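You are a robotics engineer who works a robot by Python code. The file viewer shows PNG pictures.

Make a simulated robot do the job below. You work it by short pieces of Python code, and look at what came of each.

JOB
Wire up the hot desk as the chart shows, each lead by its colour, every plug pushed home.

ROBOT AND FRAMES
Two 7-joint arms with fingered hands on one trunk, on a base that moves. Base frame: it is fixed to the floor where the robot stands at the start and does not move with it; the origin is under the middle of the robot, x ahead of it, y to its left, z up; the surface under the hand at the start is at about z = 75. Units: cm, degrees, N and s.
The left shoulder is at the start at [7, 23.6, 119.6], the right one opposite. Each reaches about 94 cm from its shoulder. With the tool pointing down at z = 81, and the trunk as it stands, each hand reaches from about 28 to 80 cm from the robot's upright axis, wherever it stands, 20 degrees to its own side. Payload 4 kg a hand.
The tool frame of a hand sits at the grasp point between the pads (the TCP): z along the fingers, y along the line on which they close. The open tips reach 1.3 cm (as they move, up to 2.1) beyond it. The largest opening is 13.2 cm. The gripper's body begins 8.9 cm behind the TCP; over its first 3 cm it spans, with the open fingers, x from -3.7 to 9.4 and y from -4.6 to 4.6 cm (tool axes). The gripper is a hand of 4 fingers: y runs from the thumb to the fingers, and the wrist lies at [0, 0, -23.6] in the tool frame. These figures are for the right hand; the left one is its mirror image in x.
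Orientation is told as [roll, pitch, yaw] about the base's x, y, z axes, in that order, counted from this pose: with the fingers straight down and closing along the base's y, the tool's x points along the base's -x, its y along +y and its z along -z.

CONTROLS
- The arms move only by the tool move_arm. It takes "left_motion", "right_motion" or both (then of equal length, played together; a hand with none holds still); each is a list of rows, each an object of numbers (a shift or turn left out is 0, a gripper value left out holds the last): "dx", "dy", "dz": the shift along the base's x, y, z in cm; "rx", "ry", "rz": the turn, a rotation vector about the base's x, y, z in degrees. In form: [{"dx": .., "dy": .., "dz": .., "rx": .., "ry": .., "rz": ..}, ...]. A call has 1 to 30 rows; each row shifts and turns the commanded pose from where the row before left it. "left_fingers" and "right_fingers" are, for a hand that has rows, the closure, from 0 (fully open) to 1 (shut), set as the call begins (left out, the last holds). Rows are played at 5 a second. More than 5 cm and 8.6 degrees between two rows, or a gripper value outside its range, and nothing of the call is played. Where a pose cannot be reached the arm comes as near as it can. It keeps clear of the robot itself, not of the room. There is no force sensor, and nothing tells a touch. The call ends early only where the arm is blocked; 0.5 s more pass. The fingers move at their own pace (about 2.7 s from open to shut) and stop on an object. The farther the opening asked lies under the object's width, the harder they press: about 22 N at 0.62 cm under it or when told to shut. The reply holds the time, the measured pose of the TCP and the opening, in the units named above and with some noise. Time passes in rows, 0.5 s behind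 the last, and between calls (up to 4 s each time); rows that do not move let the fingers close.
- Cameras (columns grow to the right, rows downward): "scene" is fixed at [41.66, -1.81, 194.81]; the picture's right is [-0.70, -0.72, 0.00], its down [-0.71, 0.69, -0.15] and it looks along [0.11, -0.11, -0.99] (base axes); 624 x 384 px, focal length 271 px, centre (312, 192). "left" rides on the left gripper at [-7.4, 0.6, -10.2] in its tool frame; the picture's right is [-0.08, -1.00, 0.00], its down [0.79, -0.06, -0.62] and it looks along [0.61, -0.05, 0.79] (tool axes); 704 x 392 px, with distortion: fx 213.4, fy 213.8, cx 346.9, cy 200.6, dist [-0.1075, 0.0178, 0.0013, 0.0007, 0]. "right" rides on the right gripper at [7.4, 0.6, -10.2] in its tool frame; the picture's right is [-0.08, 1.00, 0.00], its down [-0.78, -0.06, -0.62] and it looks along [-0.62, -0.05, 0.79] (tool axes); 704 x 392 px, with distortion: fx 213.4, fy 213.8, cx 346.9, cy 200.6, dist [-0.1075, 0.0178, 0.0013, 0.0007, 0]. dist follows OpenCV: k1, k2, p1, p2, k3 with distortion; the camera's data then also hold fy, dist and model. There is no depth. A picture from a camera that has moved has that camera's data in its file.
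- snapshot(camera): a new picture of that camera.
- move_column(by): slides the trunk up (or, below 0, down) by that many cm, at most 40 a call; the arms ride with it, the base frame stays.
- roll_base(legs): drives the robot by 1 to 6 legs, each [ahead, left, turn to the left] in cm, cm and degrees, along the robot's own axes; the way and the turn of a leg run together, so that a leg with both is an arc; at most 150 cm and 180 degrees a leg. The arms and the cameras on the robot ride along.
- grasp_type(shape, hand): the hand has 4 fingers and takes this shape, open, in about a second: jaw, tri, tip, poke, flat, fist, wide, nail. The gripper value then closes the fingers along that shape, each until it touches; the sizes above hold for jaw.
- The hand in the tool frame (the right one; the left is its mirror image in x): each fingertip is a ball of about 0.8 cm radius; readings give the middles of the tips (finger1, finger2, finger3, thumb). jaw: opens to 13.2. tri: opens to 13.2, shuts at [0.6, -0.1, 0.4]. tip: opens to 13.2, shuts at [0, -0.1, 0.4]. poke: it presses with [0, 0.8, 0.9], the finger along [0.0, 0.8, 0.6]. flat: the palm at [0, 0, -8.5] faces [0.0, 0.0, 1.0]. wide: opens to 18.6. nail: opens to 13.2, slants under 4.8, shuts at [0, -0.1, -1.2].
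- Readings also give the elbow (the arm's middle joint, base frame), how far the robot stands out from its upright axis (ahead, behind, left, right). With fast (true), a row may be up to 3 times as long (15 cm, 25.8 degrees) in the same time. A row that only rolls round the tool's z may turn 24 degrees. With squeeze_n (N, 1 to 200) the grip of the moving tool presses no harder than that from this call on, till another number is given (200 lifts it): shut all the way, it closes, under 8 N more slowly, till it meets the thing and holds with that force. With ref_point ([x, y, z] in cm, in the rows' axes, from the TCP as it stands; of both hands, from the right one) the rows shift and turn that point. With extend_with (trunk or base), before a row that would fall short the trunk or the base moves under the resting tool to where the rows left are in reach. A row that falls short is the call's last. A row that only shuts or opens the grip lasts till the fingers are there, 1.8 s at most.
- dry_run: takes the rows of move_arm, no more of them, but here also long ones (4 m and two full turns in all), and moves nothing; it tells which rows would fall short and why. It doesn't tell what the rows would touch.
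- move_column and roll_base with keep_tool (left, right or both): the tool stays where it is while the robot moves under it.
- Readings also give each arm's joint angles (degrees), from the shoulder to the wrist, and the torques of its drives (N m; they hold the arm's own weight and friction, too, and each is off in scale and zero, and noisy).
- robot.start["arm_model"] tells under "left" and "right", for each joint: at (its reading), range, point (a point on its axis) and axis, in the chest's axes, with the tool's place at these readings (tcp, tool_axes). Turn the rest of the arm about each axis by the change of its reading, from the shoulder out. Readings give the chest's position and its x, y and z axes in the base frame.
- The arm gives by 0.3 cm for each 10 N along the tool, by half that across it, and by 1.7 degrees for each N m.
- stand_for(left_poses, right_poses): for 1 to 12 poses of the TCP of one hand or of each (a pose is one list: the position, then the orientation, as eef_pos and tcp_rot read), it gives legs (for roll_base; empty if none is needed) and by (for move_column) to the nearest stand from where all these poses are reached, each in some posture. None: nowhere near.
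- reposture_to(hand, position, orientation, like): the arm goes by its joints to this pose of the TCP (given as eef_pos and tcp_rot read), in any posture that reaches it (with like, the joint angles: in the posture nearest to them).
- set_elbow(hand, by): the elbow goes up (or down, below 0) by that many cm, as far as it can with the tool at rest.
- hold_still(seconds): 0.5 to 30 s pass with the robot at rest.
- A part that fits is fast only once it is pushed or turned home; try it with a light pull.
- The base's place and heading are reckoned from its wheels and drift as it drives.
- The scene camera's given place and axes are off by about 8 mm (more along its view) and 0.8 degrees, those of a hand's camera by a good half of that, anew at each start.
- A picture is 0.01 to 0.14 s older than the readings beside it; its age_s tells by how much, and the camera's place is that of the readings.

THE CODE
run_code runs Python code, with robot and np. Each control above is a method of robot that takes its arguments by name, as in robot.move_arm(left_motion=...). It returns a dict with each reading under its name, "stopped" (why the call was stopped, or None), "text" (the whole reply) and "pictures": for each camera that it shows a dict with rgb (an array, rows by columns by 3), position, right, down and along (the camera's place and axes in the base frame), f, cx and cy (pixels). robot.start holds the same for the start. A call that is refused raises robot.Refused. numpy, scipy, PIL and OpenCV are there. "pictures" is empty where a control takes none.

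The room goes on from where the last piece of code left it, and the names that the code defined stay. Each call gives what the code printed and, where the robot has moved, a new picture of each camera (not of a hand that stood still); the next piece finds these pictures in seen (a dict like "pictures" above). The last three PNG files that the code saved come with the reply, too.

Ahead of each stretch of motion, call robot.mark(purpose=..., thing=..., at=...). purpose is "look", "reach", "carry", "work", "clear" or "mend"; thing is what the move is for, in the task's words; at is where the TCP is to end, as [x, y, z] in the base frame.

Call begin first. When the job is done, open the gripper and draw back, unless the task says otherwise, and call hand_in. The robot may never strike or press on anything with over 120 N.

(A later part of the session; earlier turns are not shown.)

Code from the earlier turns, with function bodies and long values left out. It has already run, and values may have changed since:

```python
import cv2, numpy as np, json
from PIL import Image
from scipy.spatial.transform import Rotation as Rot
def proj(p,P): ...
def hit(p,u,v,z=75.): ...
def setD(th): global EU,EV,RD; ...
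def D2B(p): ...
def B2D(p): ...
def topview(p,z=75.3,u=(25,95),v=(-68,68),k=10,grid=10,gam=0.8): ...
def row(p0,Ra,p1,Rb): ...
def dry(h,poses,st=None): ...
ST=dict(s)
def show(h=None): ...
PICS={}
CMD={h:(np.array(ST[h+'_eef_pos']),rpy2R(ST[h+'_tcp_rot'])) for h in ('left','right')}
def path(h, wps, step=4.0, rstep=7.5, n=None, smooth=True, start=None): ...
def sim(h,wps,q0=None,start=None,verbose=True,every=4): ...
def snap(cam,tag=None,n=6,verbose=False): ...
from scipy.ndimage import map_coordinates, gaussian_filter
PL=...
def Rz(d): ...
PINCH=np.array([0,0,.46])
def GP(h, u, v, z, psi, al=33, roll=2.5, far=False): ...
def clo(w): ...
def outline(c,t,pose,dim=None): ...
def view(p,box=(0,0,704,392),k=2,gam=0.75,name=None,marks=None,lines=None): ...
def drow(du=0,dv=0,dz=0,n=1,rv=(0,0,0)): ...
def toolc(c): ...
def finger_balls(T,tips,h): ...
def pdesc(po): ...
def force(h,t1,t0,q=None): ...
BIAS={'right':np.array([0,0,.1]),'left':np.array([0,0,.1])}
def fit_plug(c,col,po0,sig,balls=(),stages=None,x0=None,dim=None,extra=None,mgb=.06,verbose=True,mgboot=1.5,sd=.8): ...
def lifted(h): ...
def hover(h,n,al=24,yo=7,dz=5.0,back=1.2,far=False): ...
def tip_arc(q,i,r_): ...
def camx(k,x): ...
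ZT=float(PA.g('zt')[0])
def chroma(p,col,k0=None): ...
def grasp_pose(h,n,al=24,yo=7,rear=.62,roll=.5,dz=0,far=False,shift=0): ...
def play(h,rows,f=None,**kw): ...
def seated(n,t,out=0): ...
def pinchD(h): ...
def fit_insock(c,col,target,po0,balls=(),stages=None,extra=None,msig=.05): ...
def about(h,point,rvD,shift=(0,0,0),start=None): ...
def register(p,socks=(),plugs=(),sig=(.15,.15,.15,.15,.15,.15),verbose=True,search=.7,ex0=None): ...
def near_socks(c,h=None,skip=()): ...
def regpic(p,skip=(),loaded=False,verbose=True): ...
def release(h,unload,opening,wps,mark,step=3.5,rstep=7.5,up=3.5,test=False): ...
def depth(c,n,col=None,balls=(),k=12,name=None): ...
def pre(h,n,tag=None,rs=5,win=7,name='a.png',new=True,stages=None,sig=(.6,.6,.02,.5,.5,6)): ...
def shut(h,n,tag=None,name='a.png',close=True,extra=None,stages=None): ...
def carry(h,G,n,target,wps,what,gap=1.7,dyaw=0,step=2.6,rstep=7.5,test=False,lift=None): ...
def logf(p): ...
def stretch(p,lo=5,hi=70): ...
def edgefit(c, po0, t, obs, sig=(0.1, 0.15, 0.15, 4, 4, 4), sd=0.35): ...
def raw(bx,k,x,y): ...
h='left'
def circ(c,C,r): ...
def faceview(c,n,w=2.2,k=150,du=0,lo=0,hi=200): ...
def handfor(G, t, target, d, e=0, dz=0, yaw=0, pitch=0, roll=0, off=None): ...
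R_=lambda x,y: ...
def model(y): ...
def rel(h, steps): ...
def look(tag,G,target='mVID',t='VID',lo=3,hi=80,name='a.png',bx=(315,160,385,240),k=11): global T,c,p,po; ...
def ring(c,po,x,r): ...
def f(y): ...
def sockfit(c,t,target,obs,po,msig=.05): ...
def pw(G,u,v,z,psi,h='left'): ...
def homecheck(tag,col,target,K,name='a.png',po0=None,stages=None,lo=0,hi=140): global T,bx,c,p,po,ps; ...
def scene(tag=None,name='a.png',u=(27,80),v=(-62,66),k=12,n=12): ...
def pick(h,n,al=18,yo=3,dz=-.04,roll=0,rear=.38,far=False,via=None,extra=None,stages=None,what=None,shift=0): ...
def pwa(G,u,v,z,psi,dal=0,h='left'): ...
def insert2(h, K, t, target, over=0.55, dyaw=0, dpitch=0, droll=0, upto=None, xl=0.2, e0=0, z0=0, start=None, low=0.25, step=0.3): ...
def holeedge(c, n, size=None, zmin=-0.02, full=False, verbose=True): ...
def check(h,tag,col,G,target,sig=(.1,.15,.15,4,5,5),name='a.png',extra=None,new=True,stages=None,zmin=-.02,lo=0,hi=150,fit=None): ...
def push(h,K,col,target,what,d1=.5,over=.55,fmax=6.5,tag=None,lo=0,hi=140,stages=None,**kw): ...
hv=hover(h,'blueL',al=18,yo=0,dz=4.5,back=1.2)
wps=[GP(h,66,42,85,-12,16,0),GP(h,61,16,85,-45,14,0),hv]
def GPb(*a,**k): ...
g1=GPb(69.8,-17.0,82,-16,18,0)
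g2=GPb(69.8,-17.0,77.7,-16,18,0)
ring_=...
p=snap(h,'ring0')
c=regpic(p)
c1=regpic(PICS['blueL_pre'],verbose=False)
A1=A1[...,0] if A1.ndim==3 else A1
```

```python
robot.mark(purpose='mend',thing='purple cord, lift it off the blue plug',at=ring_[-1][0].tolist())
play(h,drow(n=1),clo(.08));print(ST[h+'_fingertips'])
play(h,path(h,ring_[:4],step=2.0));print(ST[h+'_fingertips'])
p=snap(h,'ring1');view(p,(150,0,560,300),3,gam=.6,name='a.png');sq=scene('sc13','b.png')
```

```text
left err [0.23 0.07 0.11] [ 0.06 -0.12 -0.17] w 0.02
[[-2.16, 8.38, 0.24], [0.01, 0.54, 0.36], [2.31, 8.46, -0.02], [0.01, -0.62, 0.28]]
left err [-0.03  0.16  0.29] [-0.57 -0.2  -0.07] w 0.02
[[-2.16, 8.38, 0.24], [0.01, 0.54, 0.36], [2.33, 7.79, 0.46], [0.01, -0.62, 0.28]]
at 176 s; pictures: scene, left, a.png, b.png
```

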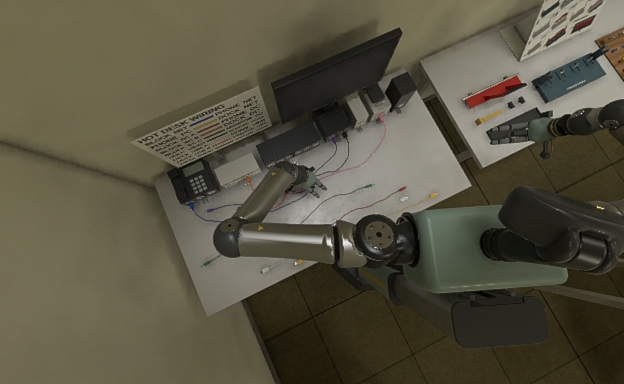

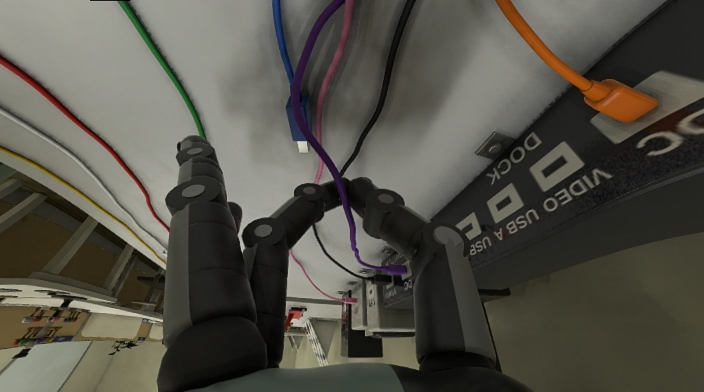

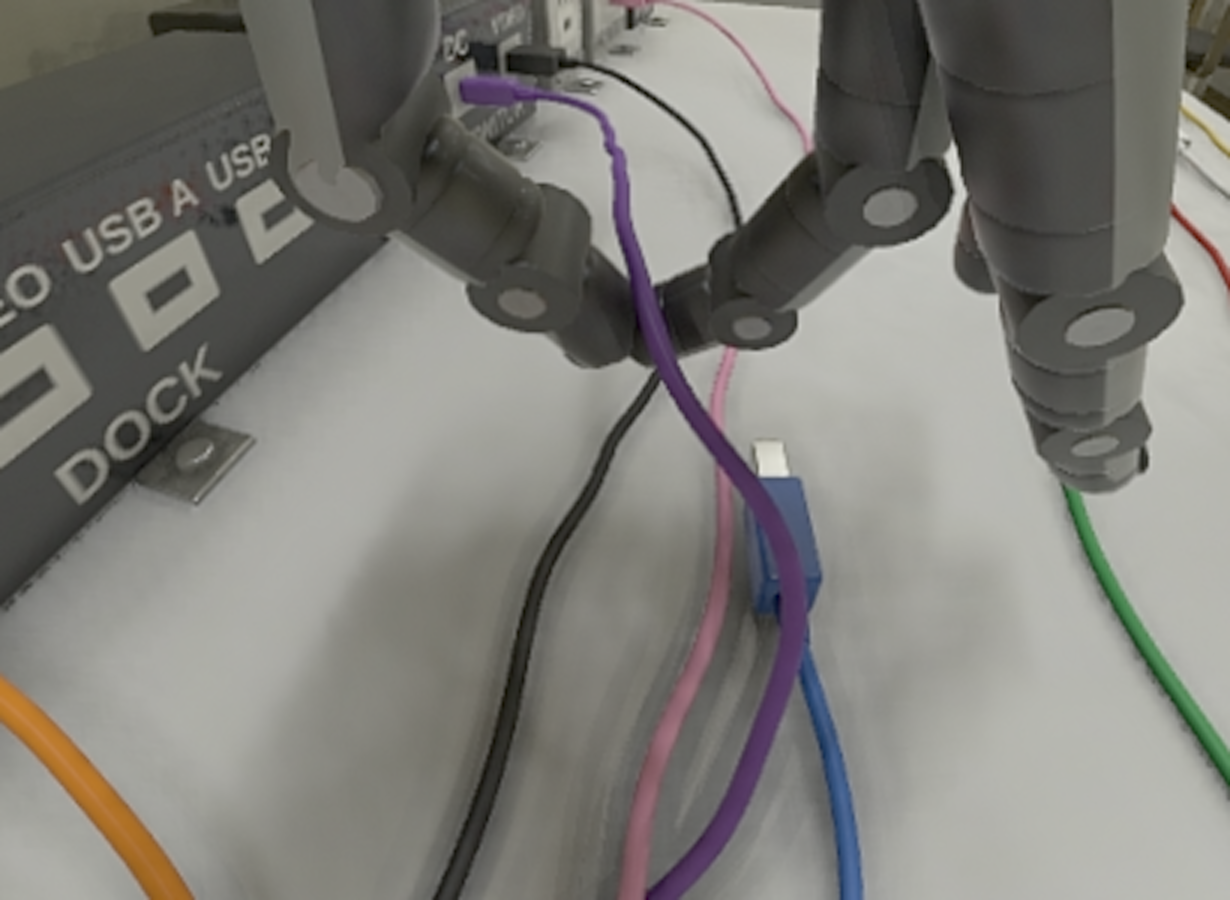

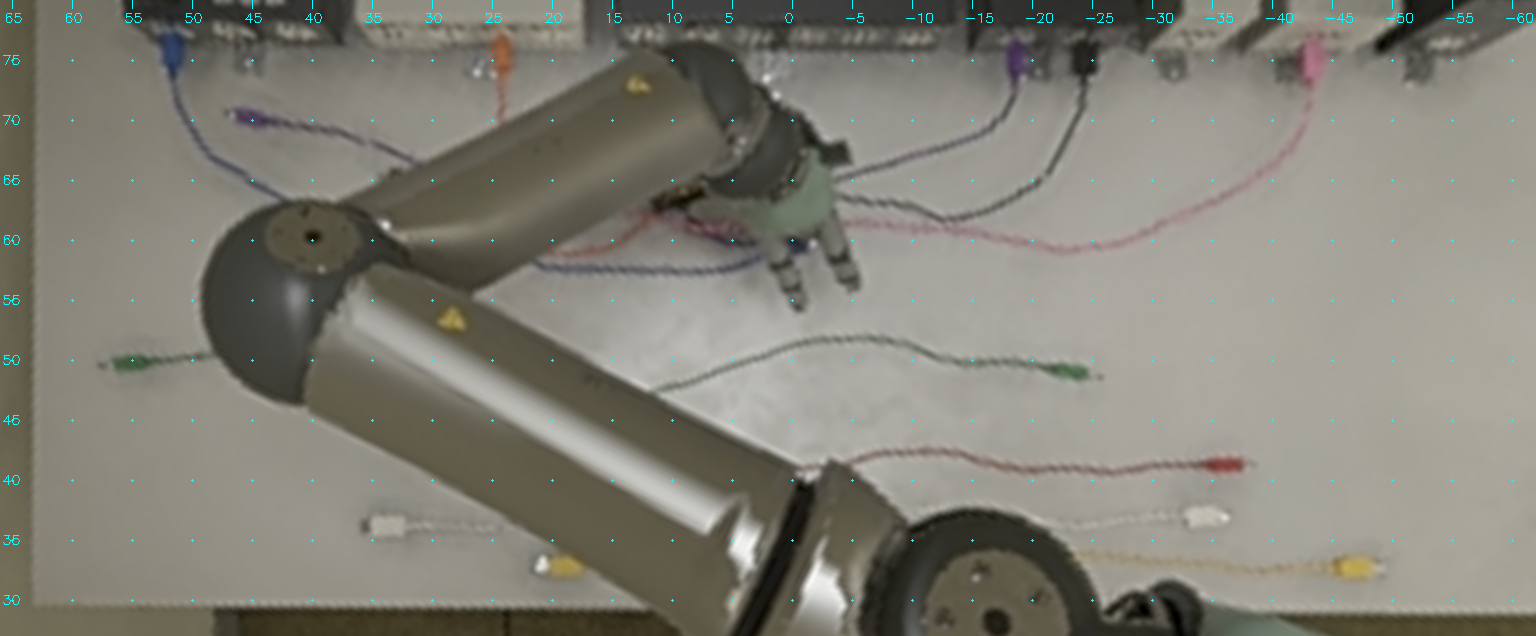

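```python
w_=[GPb(66,0,79.8,-82,16,0),GPb(66.6,.6,77.3,-84,17,0)]
robot.mark(purpose='mend',thing='purple cord, lay it behind the blue plug',at=w_[-1][0].tolist())
play(h,path(h,w_,step=1.8))
PL['blueL']=[59.55,-.8,-72];hv=hover(h,'blueL',al=18,yo=0,dz=4.0,back=.8)
robot.mark(purpose='reach',thing='blue lead, free plug',at=hv[0].tolist())
play(h,drow(n=2)+path(h,[GPb(66,.6,80,-82,17,0),hv],step=2.2),clo(2.3))
p=snap(h,'blueL_pre2');c=regpic(p);view(p,(250,50,450,250),5,gam=.6,name='a.png');Image.fromarray(topview(c,z=75.4,u=(53,69),v=(-9,9),k=50,grid=2)).save('b.png')
```

```text
left err [-0.14  0.37  0.05] [-0.01  0.1   0.17] w 0.02
left err [-0.    0.6   0.15] [-0.26 -0.52  0.12] w 2.36
ex D [0.01 0.2  0.05] [0.08 0.01 0.04] dVID(0.97)[0. 0.] dUA(0.98)[0. 0.] dUB(0.12)[3.7 2.2] dAUD(0.27)[1. 1.] drv(0.95)[ 0.  -0.1] spk(-0.00)[-0.5  0.4]
at 180 s; pictures: scene, left, a.png, b.png
```

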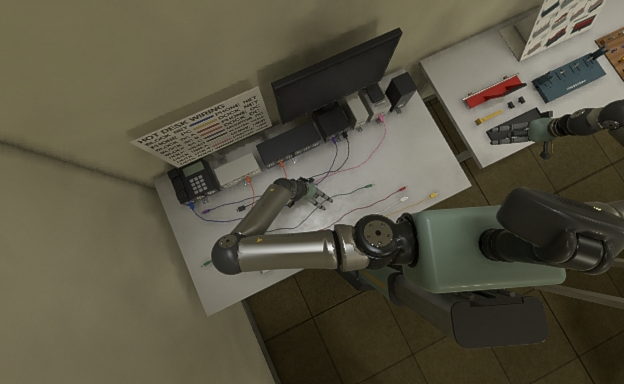

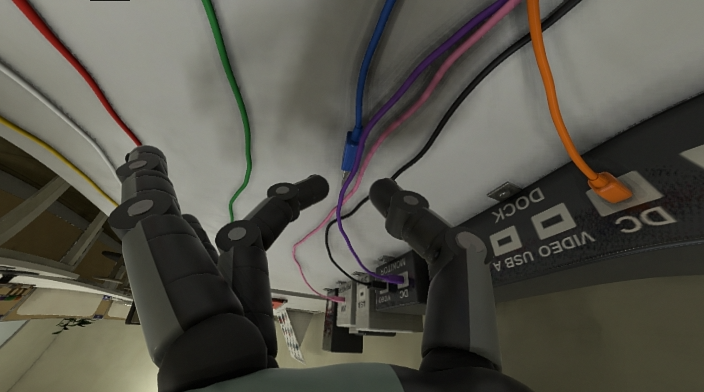

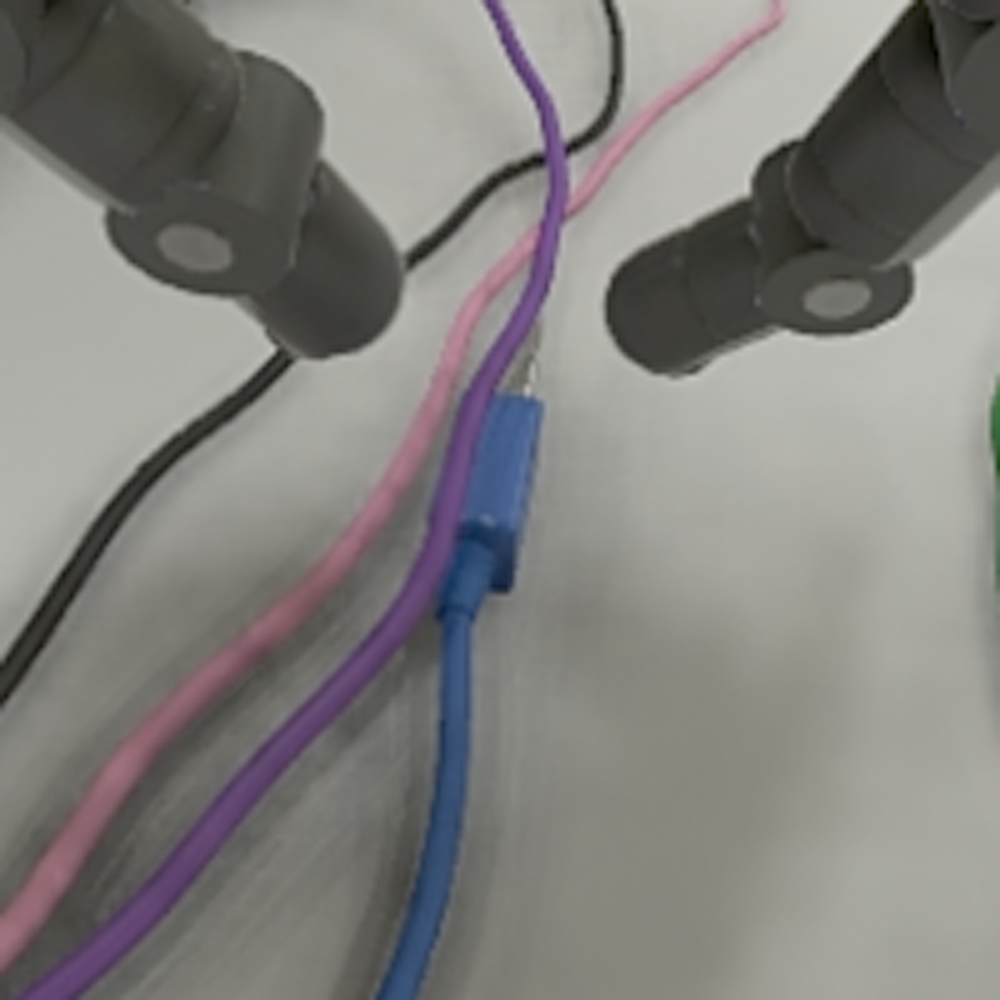

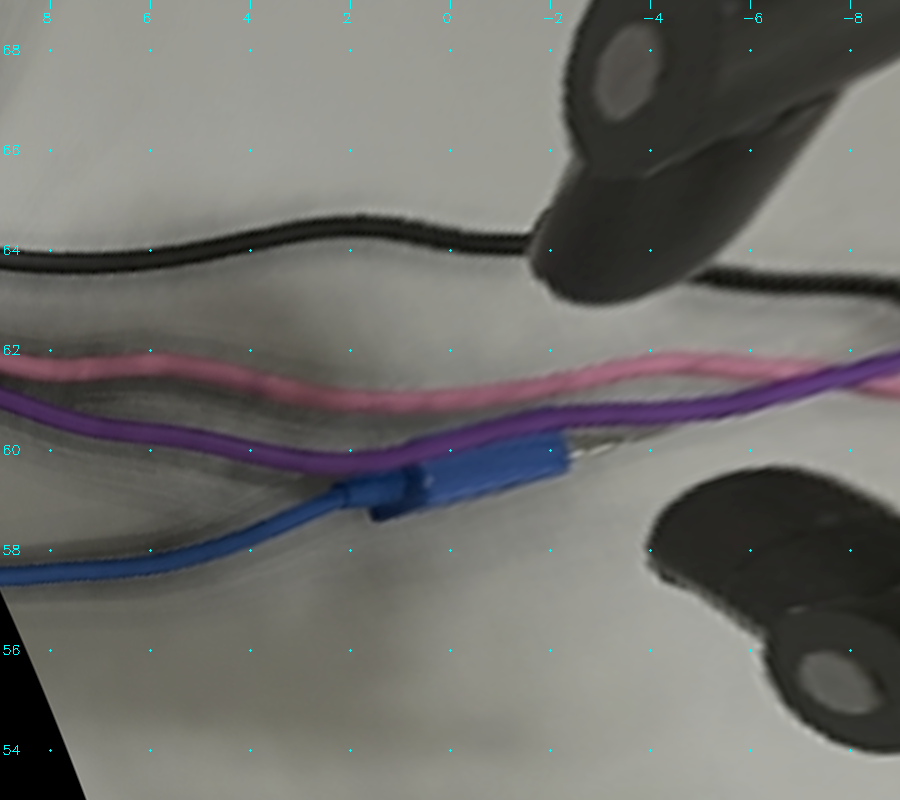

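```python
T=toolc(c);BIAS[h]=T[0]-CMD[h][0];print(B2D(BIAS[h]).round(2))
po,m=fit_plug(c,'blue',(D2B((59.5,.1,ZT+.74)),RD@Rz(-75)@Rot.from_euler('x',90,degrees=True).as_matrix()),[.3,.05,.3,5,5,2],stages=[(chroma(c,'blue'),r_,-1,3) for r_ in(3,2,1.5)]);print(pdesc(po))
view(p,(320,110,390,190),10,gam=.6,name='a.png',lines=outline(c,'NET',po),marks=m);
```

```text
[0.17 0.37 0.15]
plug x [-0.08 -0.01 -0.07  3.43 -1.23 -0.31  0.09] +- [0.05 0.05 0.01 1.17 0.5  1.69 0.14] n 113 res 0.09
(array([59.54,  0.2 , 75.84]), 'yaw -76.2 down 0.3 roll 93.4')
at 180 s; pictures: a.png
```

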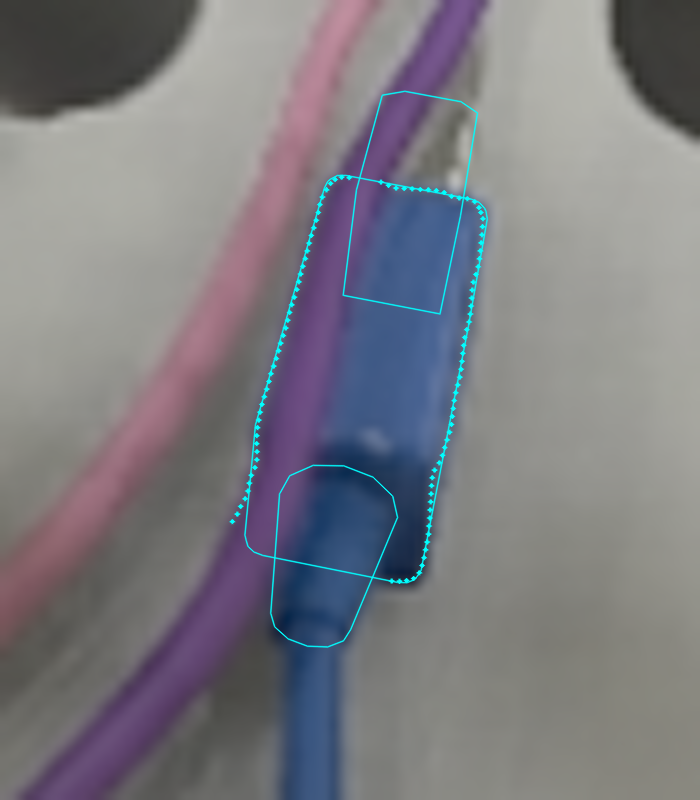

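```python
land=GPb(56.85,5.6,ZT+1.08,-76,18,0);mid=GPb(58.6,3.2,ZT+1.08,-76,18,0);gp=GPb(59.55,.45,ZT+1.08,-76,18,0)
print(dry(h,[land,gp],ST)['text'][:40]);t0=ST[h+'_joint torques']
robot.mark(purpose='reach',thing='blue lead, free plug',at=gp[0].tolist())
play(h,path(h,[(land[0]+[0,0,2.5],land[1])],step=2.2)+[row(land[0]+[0,0,2.5],land[1],land[0]+[0,0,.8],land[1]),row(land[0]+[0,0,.8],land[1],*land)]+path(h,[mid,gp],step=1.2,start=land));print(force(h,ST[h+'_joint torques'],t0)[0])
p=snap(h,'blueL_low');view(p,(280,110,420,250),7,gam=.6,name='a.png');
```

```text
every row is in reach
left fingertips at
left err [-0.14  0.46  0.14] [-0.15 -0.23  0.26] w 2.34
[-0.7  2.2  5.2]
at 183 s; pictures: scene, left, a.png
```

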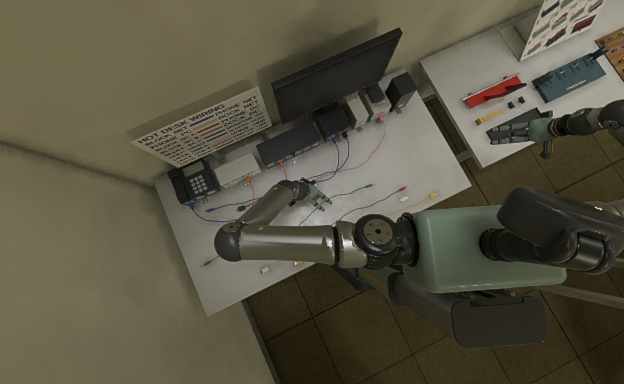

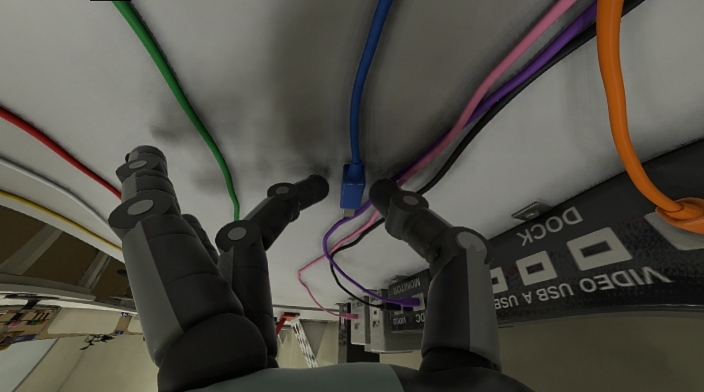

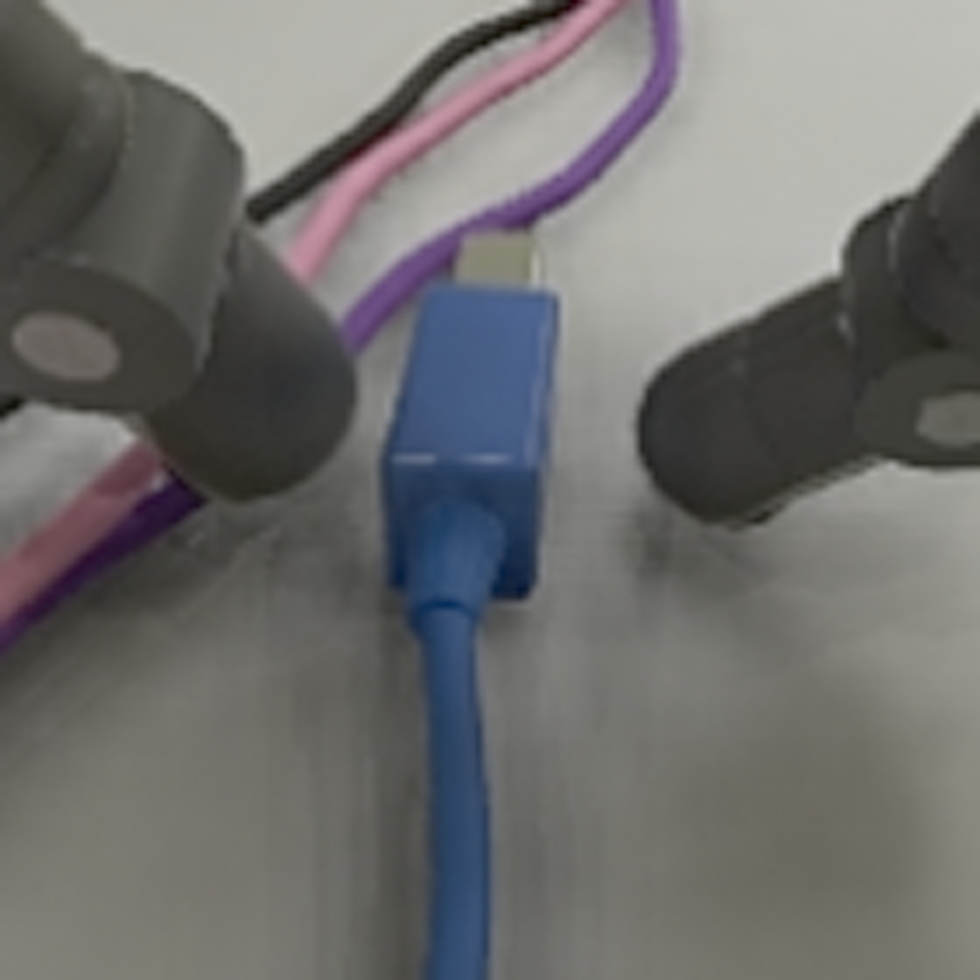

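```python
play(h,drow(du=-.15)+drow(n=2),1.0);print(ST[h+'_fingertips'])
w_=[GPb(57,1.5,79,-78,18,0),GPb(50,6,80,-80,18,0),GPb(45.0,10.5,78.2,-78,18,0)];print(dry(h,w_,ST)['text'][:40])
r0,st=lifted(h)
robot.mark(purpose='carry',thing='blue lead, free plug laid clear of the coming loops',at=w_[-1][0].tolist())
play(h,r0+path(h,w_,step=2.4,start=st));show(h)
p=snap(h,'blueL_park');view(p,k=2,gam=.6,name='a.png');sq=scene('sc14','b.png')
```

```text
left err [0.04 0.33 0.19] [-0.15 -0.23  0.26] w 0.78
[[-2.3, 8.93, -0.15], [-0.02, 1.12, 0.49], [2.35, 8.84, -0.13], [0.0, -1.33, 0.27]]
every row is in reach
left fingertips at
left err [-0.08  0.34  0.12] [-0.19 -0.53  0.26] w 0.78
left D [44.72 10.61 78.6 ] rpy [-0.5, 18.3, 83.9] w 0.78 q [56.0, 112.1, -129.1, 128.8, -11.2, -8.5, -64.3] el [ 36.  32. 133.]
at 187 s; pictures: scene, left, a.png, b.png
```

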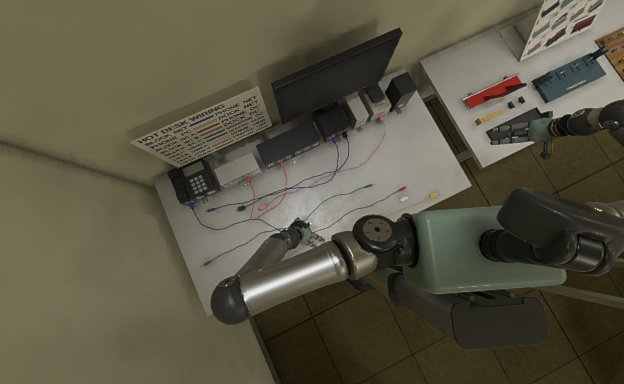

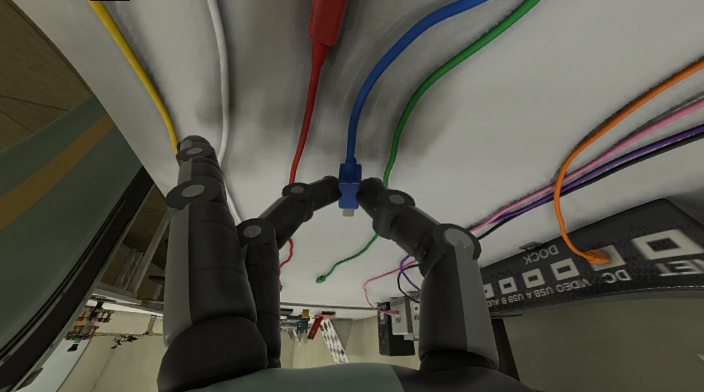

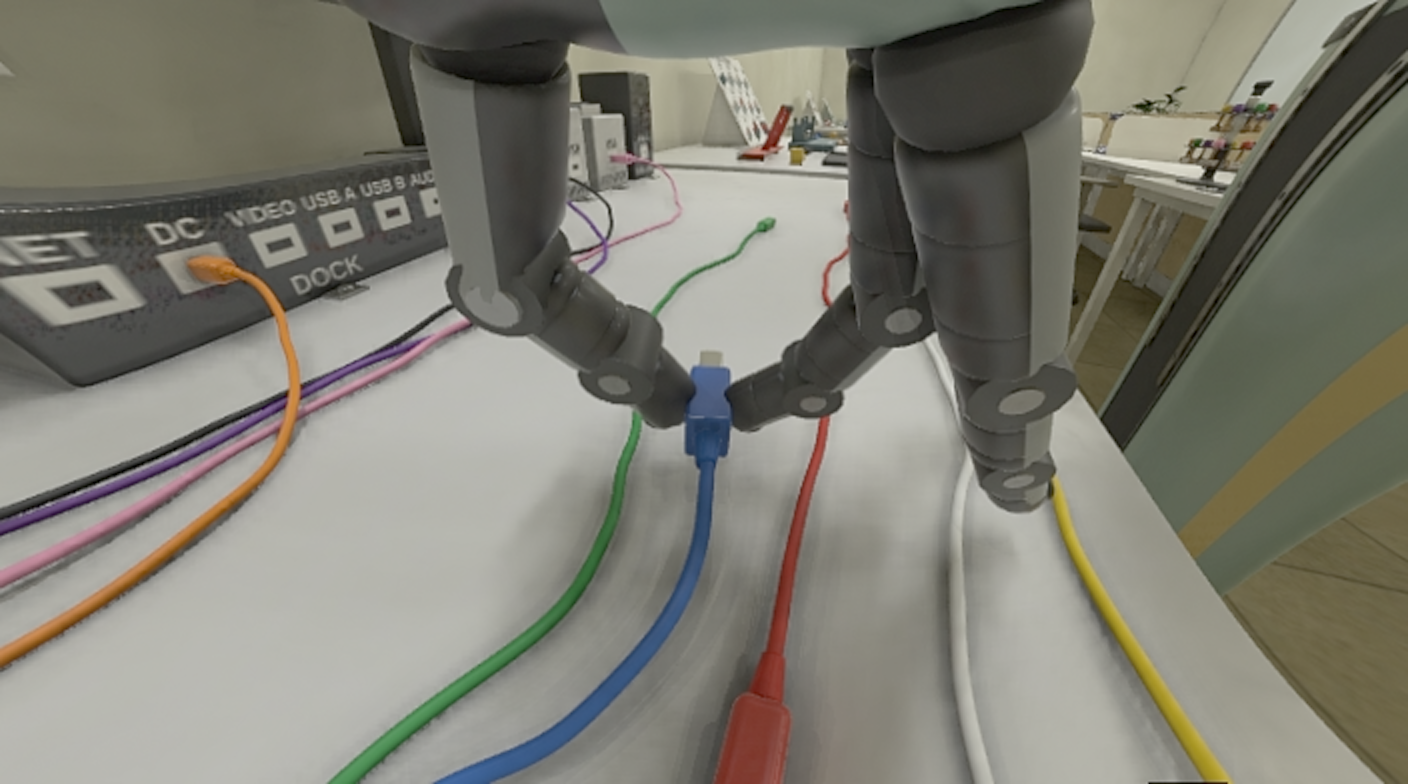

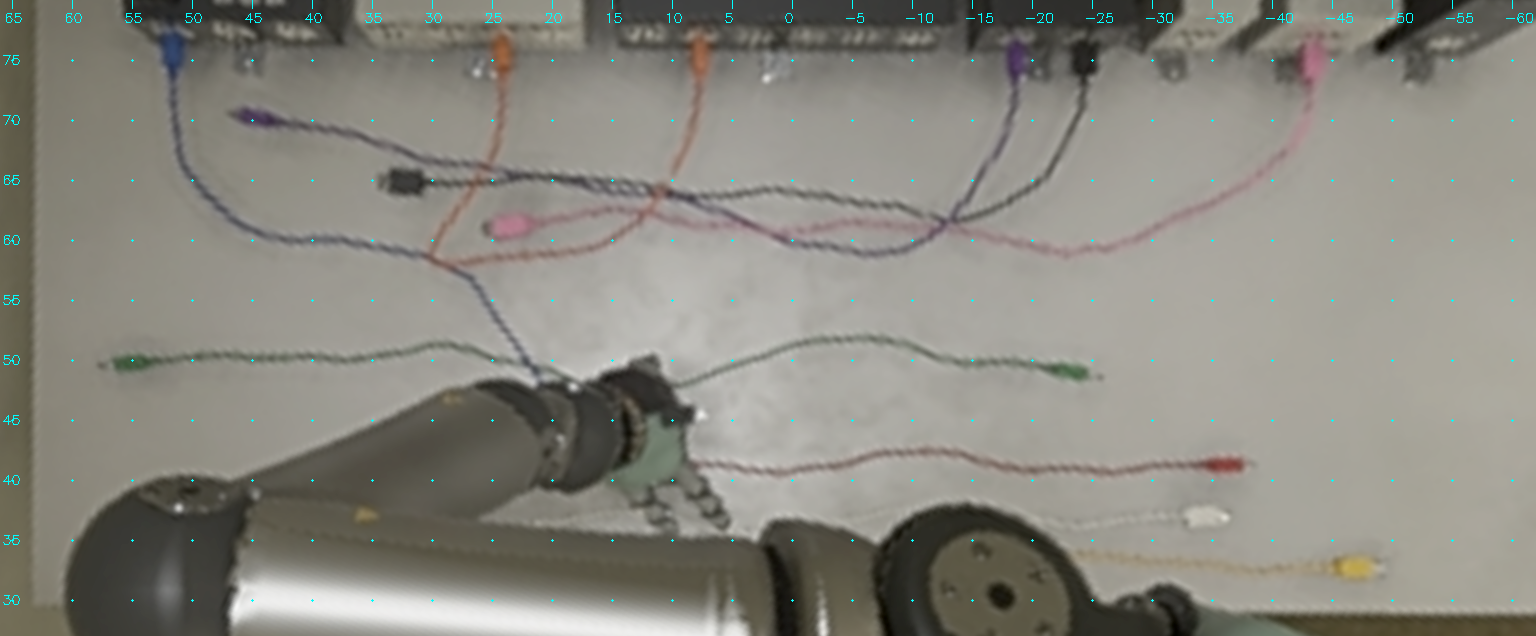

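```python
robot.mark(purpose='clear',thing='blue lead, free plug',at=(CMD[h][0]+[0,0,2]).tolist())
play(h,drow(n=3),clo(3.0))
p=snap(h,'blueL_park2');view(p,(250,80,450,250),5,gam=.6,name='a.png');
```

```text
left err [-0.03  0.33  0.17] [-0.21 -0.43  0.22] w 3.02
at 189 s; pictures: scene, left, a.png
```

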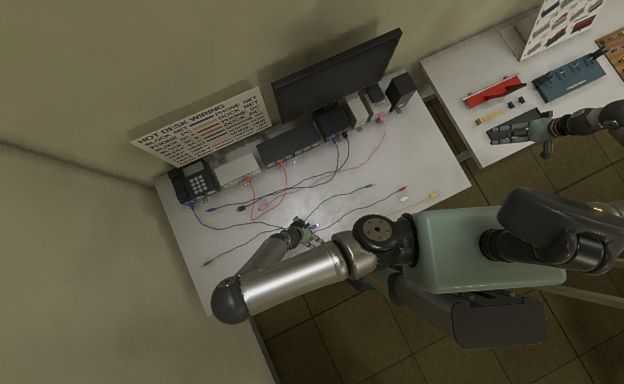

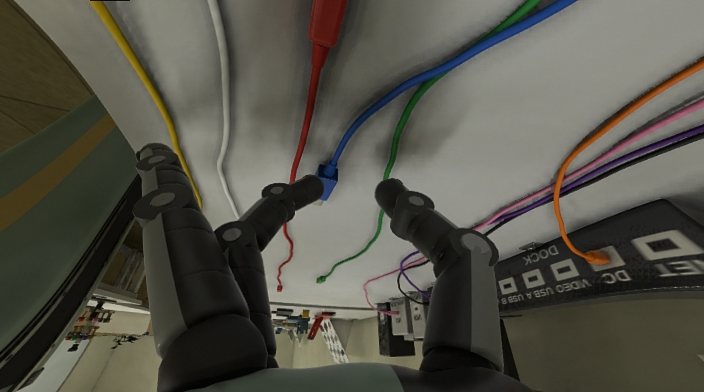

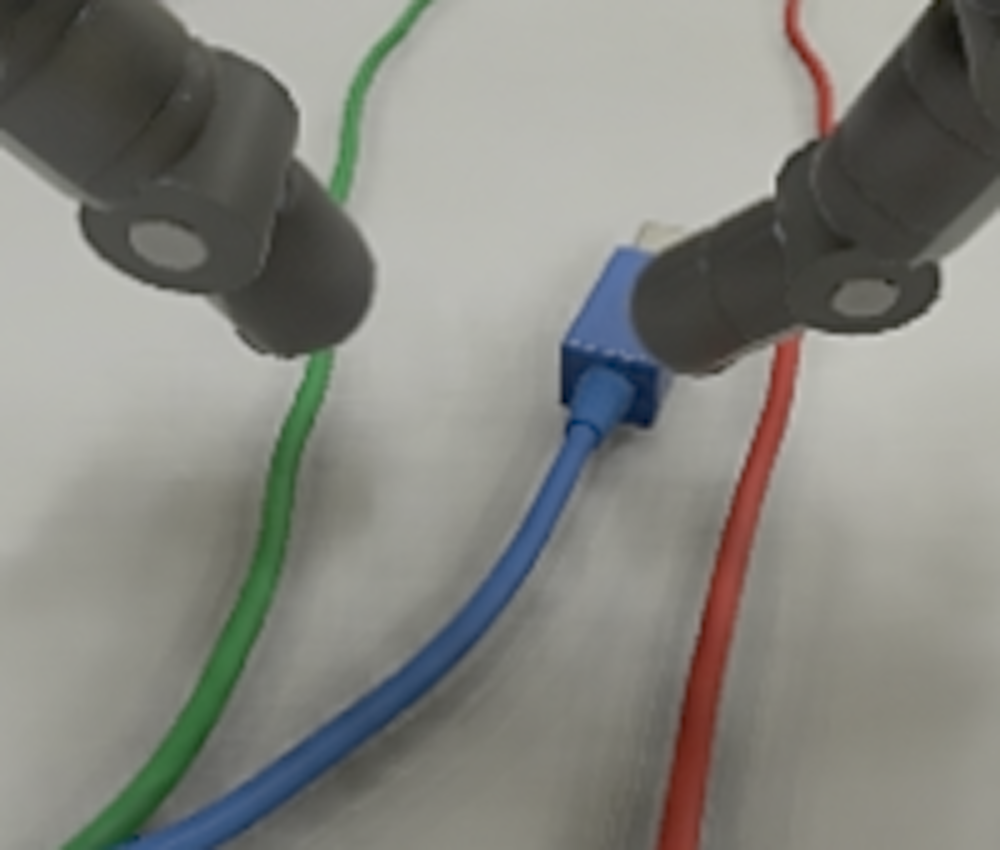

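```python
c=regpic(p,verbose=False);T=toolc(c);X=B2D(hit(c,*raw((250,80,450,250),5,628,325),ZT+.8))
for ro,hh in((0,.645),(90,.74)):
    po,m=fit_plug(c,'blue',(D2B((X[0],X[1],ZT+hh)),RD@Rz(-97)@Rot.from_euler('x',ro,degrees=True).as_matrix()),[.4,.4 if ro==0 else .02,.02 if ro==0 else .4,1,1 if ro==0 else 8,8 if ro==0 else 1],finger_balls(T,p['tips'],h));print(pdesc(po))
    if ro==0:PL['blueL']=[*B2D(po[0])[:2],float(pdesc(po)[1].split()[1])]
land=GPb(64.55,36.6,ZT+1.05,90,18,0);gp=GPb(64.6,31.7,ZT+1.05,90,18,0);hv=GPb(63.5,33.5,ZT+5.5,90,18,0)
wps=[GPb(48,14,83,-50,14,0),GPb(55,24,85,10,12,0),GPb(61,31,83,65,16,0),hv]
sim(h,wps+[land,gp],every=4);print(dry(h,wps+[land,gp],ST)['text'][:300])
```

```text
plug x [ 0.07 -0.08 -0.    0.14 -0.16  1.4   0.1 ] +- [0.03 0.01 0.02 0.88 0.86 0.78 0.11] n 69 res 0.08
(array([43.58,  7.42, 75.75]), 'yaw -95.6 down -0.2 roll 0.1')
plug x [-0.23  0.    0.11 -0.68  1.84 -0.23 -0.29] +- [0.05 0.02 0.01 0.91 0.79 0.91 0.13] n 59 res 0.11
(array([43.58,  7.71, 75.85]), 'yaw -95.2 down 0.2 roll 89.3')
0 [  56.  114. -126.  131.  -14.  -10.  -57.] 0.0 [ 34.  32. 134.]
4 [  57.  123. -118.  134.  -22.  -14.  -28.] 0.0 [ 30.  31. 136.]
8 [  60.  124. -113.  131.  -27.  -15.    1.] 0.0 [ 29.  31. 136.]
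12 [  62.  122. -109.  125.  -36.  -18.   32.] 0.0 [ 30.  32. 135.]
16 [  66.  115. -108.  118.  -44.  -22.   64.] 0.0 [ 34.  32. 133.]
20 [  69.  106. -107.  107.  -54.  -22.   95.] 0.0 [ 39.  32. 130.]
24 [  68.   91. -113.   94.  -52.  -19.  114.] 0.0 [ 47.  29. 127.]
every row is in reach
left fingertips at the last pose, as now bent (base frame): [[79.6, 4.1, 76.6], [73.3, 8.9, 75.9], [81.3, 8.0, 78.3], [68.7, 10.4, 76.0]]
at 189 s; pictures: scene
```

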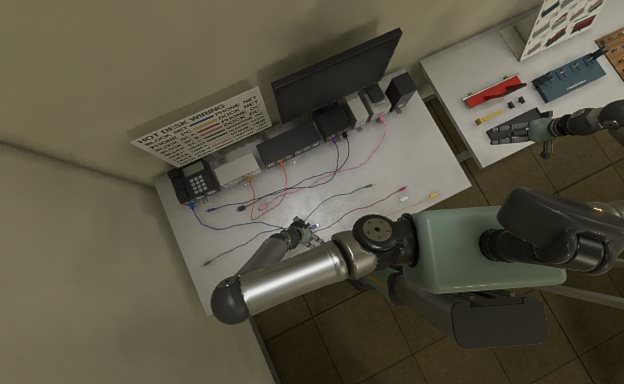

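```python
robot.mark(purpose='reach',thing='black lead, plug for DOCK VIDEO',at=hv[0].tolist())
rows=path(h,[(CMD[h][0]+[0,0,2.5],CMD[h][1])]+wps,step=3.5)
for i in range(0,len(rows),30):play(h,rows[i:i+30],clo(2.7) if i==0 else None)
show(h);PL['blackL']=[64.89,32.65,88.15];c=pre(h,'blackL',rs=6,win=8)
```

```text
left err [0.07 0.39 0.2 ] [0.4  0.38 0.42] w 2.83
left D [63.41 33.38 81.09] rpy [-0.4, 18.4, -107.9] w 2.83 q [67.3, 99.2, -106.4, 98.0, -57.8, -18.6, 111.1] el [ 43.  31. 129.]
ex D [-0.07 -0.14  0.09] [-0.05 -0.01  0.08] bNET(0.41)[2.7 6.3] bA(0.97)[-0.1  0. ] pDC(0.98)[ 0.2 -0. ] pPC(0.41)[ 0.6 -3.5]
bias [0.09 0.22 0.24]
plug x [ 0.01  0.02  0.    0.01  0.15  0.44 -0.15] +- [0.02 0.01 0.02 0.46 0.47 0.39 0.07] n 151 res 0.08
blackL [64.98 32.8  88.59]
at 194 s; pictures: scene, left, a.png
```

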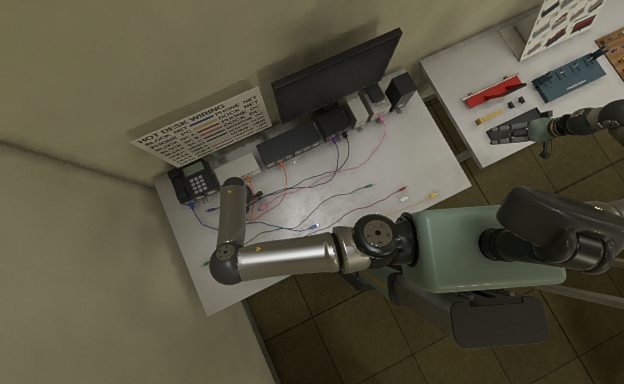

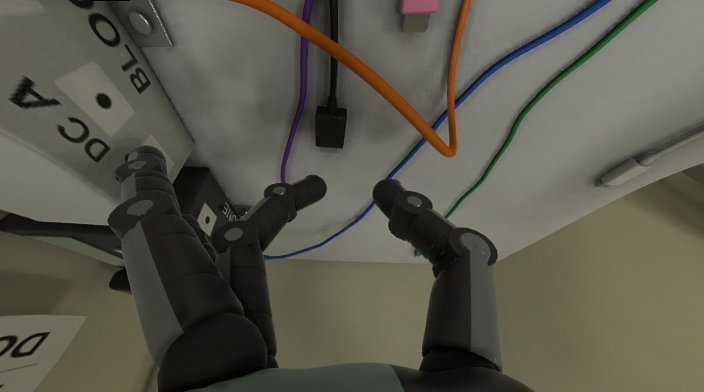

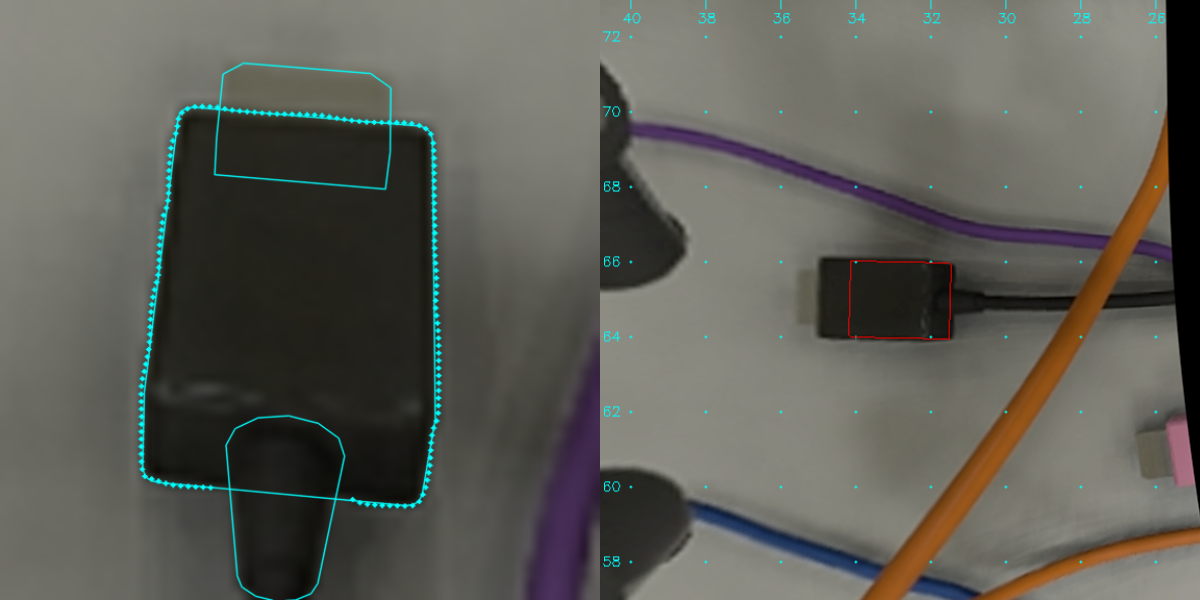

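```python
import inspect
q=scene('sc_ctx',name='a.png',k=12)
p=snap('left','l_ctx',n=8)
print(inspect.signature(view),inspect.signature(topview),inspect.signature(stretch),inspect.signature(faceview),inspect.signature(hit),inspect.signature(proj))
Image.fromarray(view(stretch(p,0,200),(100,0,600,392),3,gam=.8)).save('b.png')
show('left');print(ST['left_fingertips'])
```

```text
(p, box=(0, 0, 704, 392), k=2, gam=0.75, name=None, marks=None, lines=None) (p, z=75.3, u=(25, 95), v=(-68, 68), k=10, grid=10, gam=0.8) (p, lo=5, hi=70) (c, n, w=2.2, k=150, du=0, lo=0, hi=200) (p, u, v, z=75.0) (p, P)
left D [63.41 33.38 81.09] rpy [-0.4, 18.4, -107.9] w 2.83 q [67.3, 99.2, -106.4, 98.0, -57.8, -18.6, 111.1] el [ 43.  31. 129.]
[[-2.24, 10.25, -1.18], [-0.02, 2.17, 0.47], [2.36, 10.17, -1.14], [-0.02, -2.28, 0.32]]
at 194 s; pictures: a.png, b.png
```

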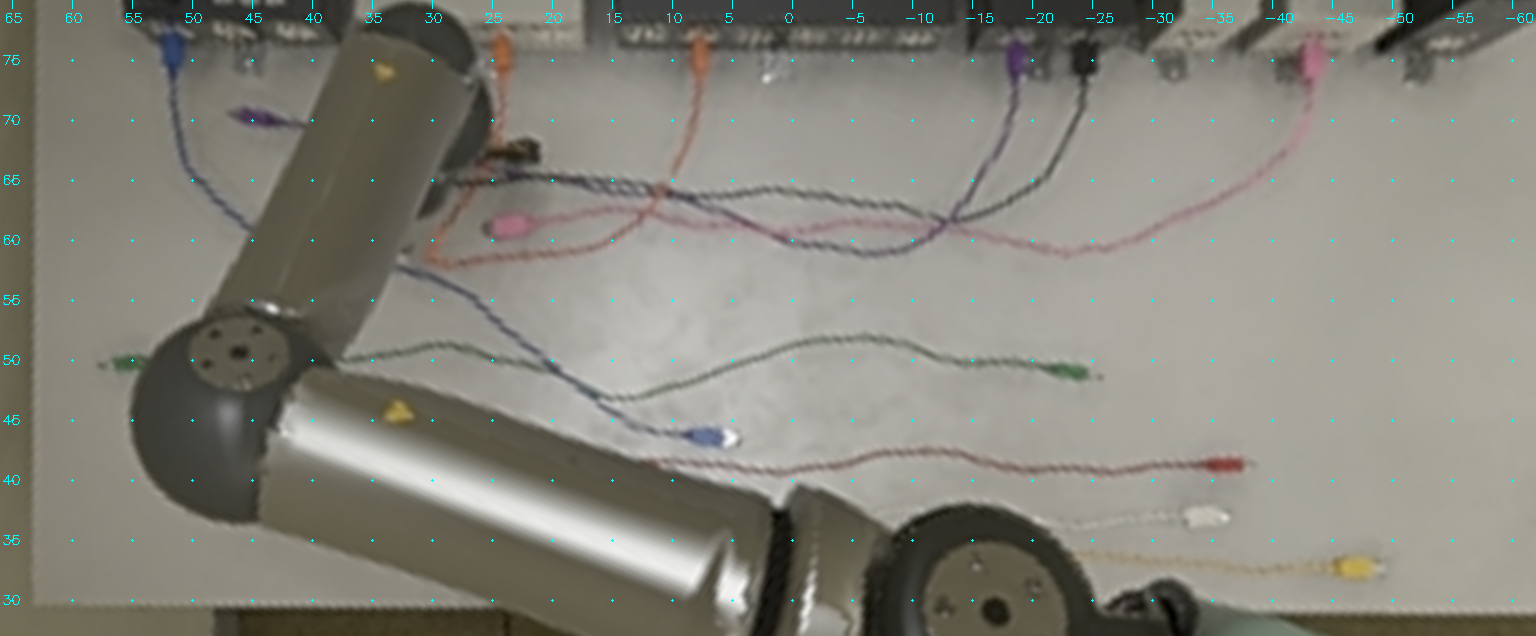

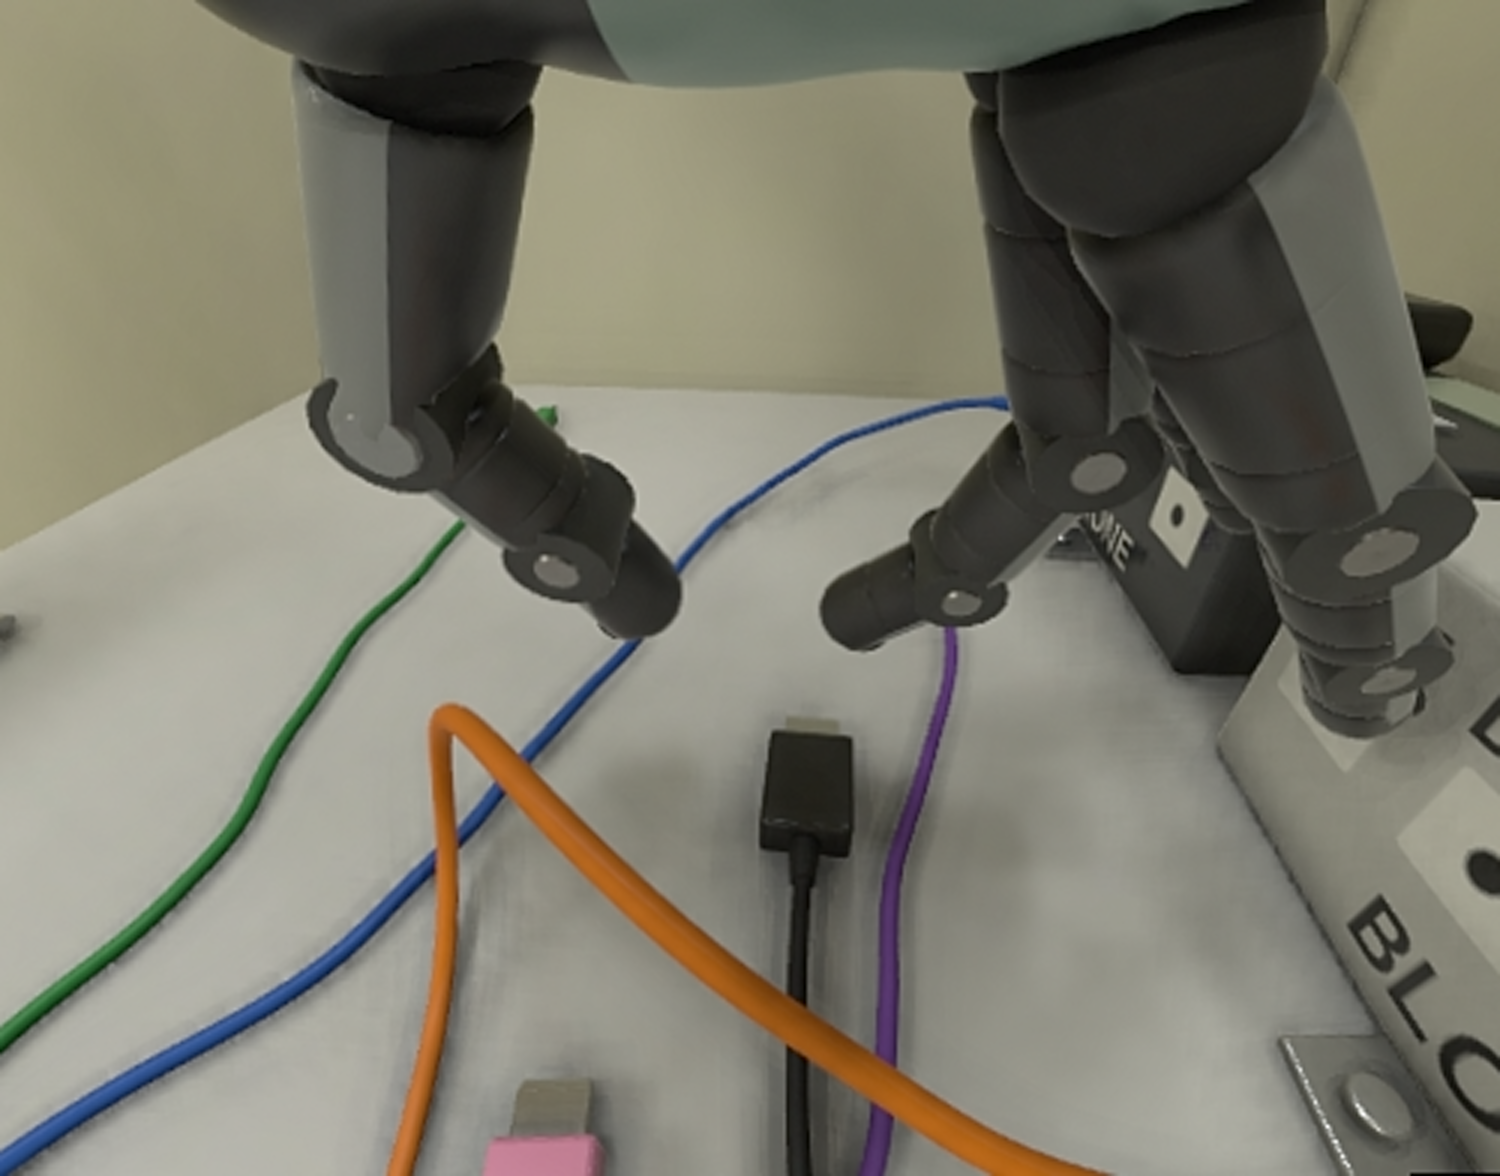

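```python
h='left';n='blackL'
print(PINCH,BIAS,PL[n])
gp=GPb(64.85,31.85,ZT+1.0,90,18,0)
a=GPb(64.7,36.2,ZT+2.6,90,18,0);b=GPb(64.75,36.4,ZT+1.5,90,18,0);c_=GPb(64.8,36.0,ZT+1.04,90,18,0);d_=GPb(64.85,34.2,ZT+1.02,90,18,0);e_=GPb(64.85,32.8,ZT+1.0,90,18,0)
print(dry(h,[a,b,c_,gp],ST)['text'][:300])
t_=ST[h+'_joint torques']
robot.mark(purpose='reach',thing='black lead, free plug',at=gp[0].tolist())
play(h,path(h,[a],step=1.8)+[row(*a,*b),row(*b,*c_),row(*c_,*d_),row(*d_,*e_),row(*e_,*gp)])
print('force',force(h,ST[h+'_joint torques'],t_)[0])
p=snap(h,'blackL_down',n=8)
Image.fromarray(view(stretch(p,0,200),(250,130,480,310),6,gam=.8)).save('a.png')
```

```text
[0.   0.   0.46] {'right': array([0. , 0. , 0.1]), 'left': array([0.19302609, 0.22091596, 0.21029027])} [64.97681596983081, 32.79924508918409, 88.59320463949258]
every row is in reach
left fingertips at the last pose, as now bent (base frame): [[80.1, 3.9, 76.7], [73.4, 9.0, 75.8], [81.4, 8.2, 78.0], [69.1, 10.4, 76.0]]
left err [0.12 0.42 0.09] [0.4  0.38 0.32] w 2.84
force [-0.9 -1.8 -0.9]
at 196 s; pictures: scene, left, a.png
```

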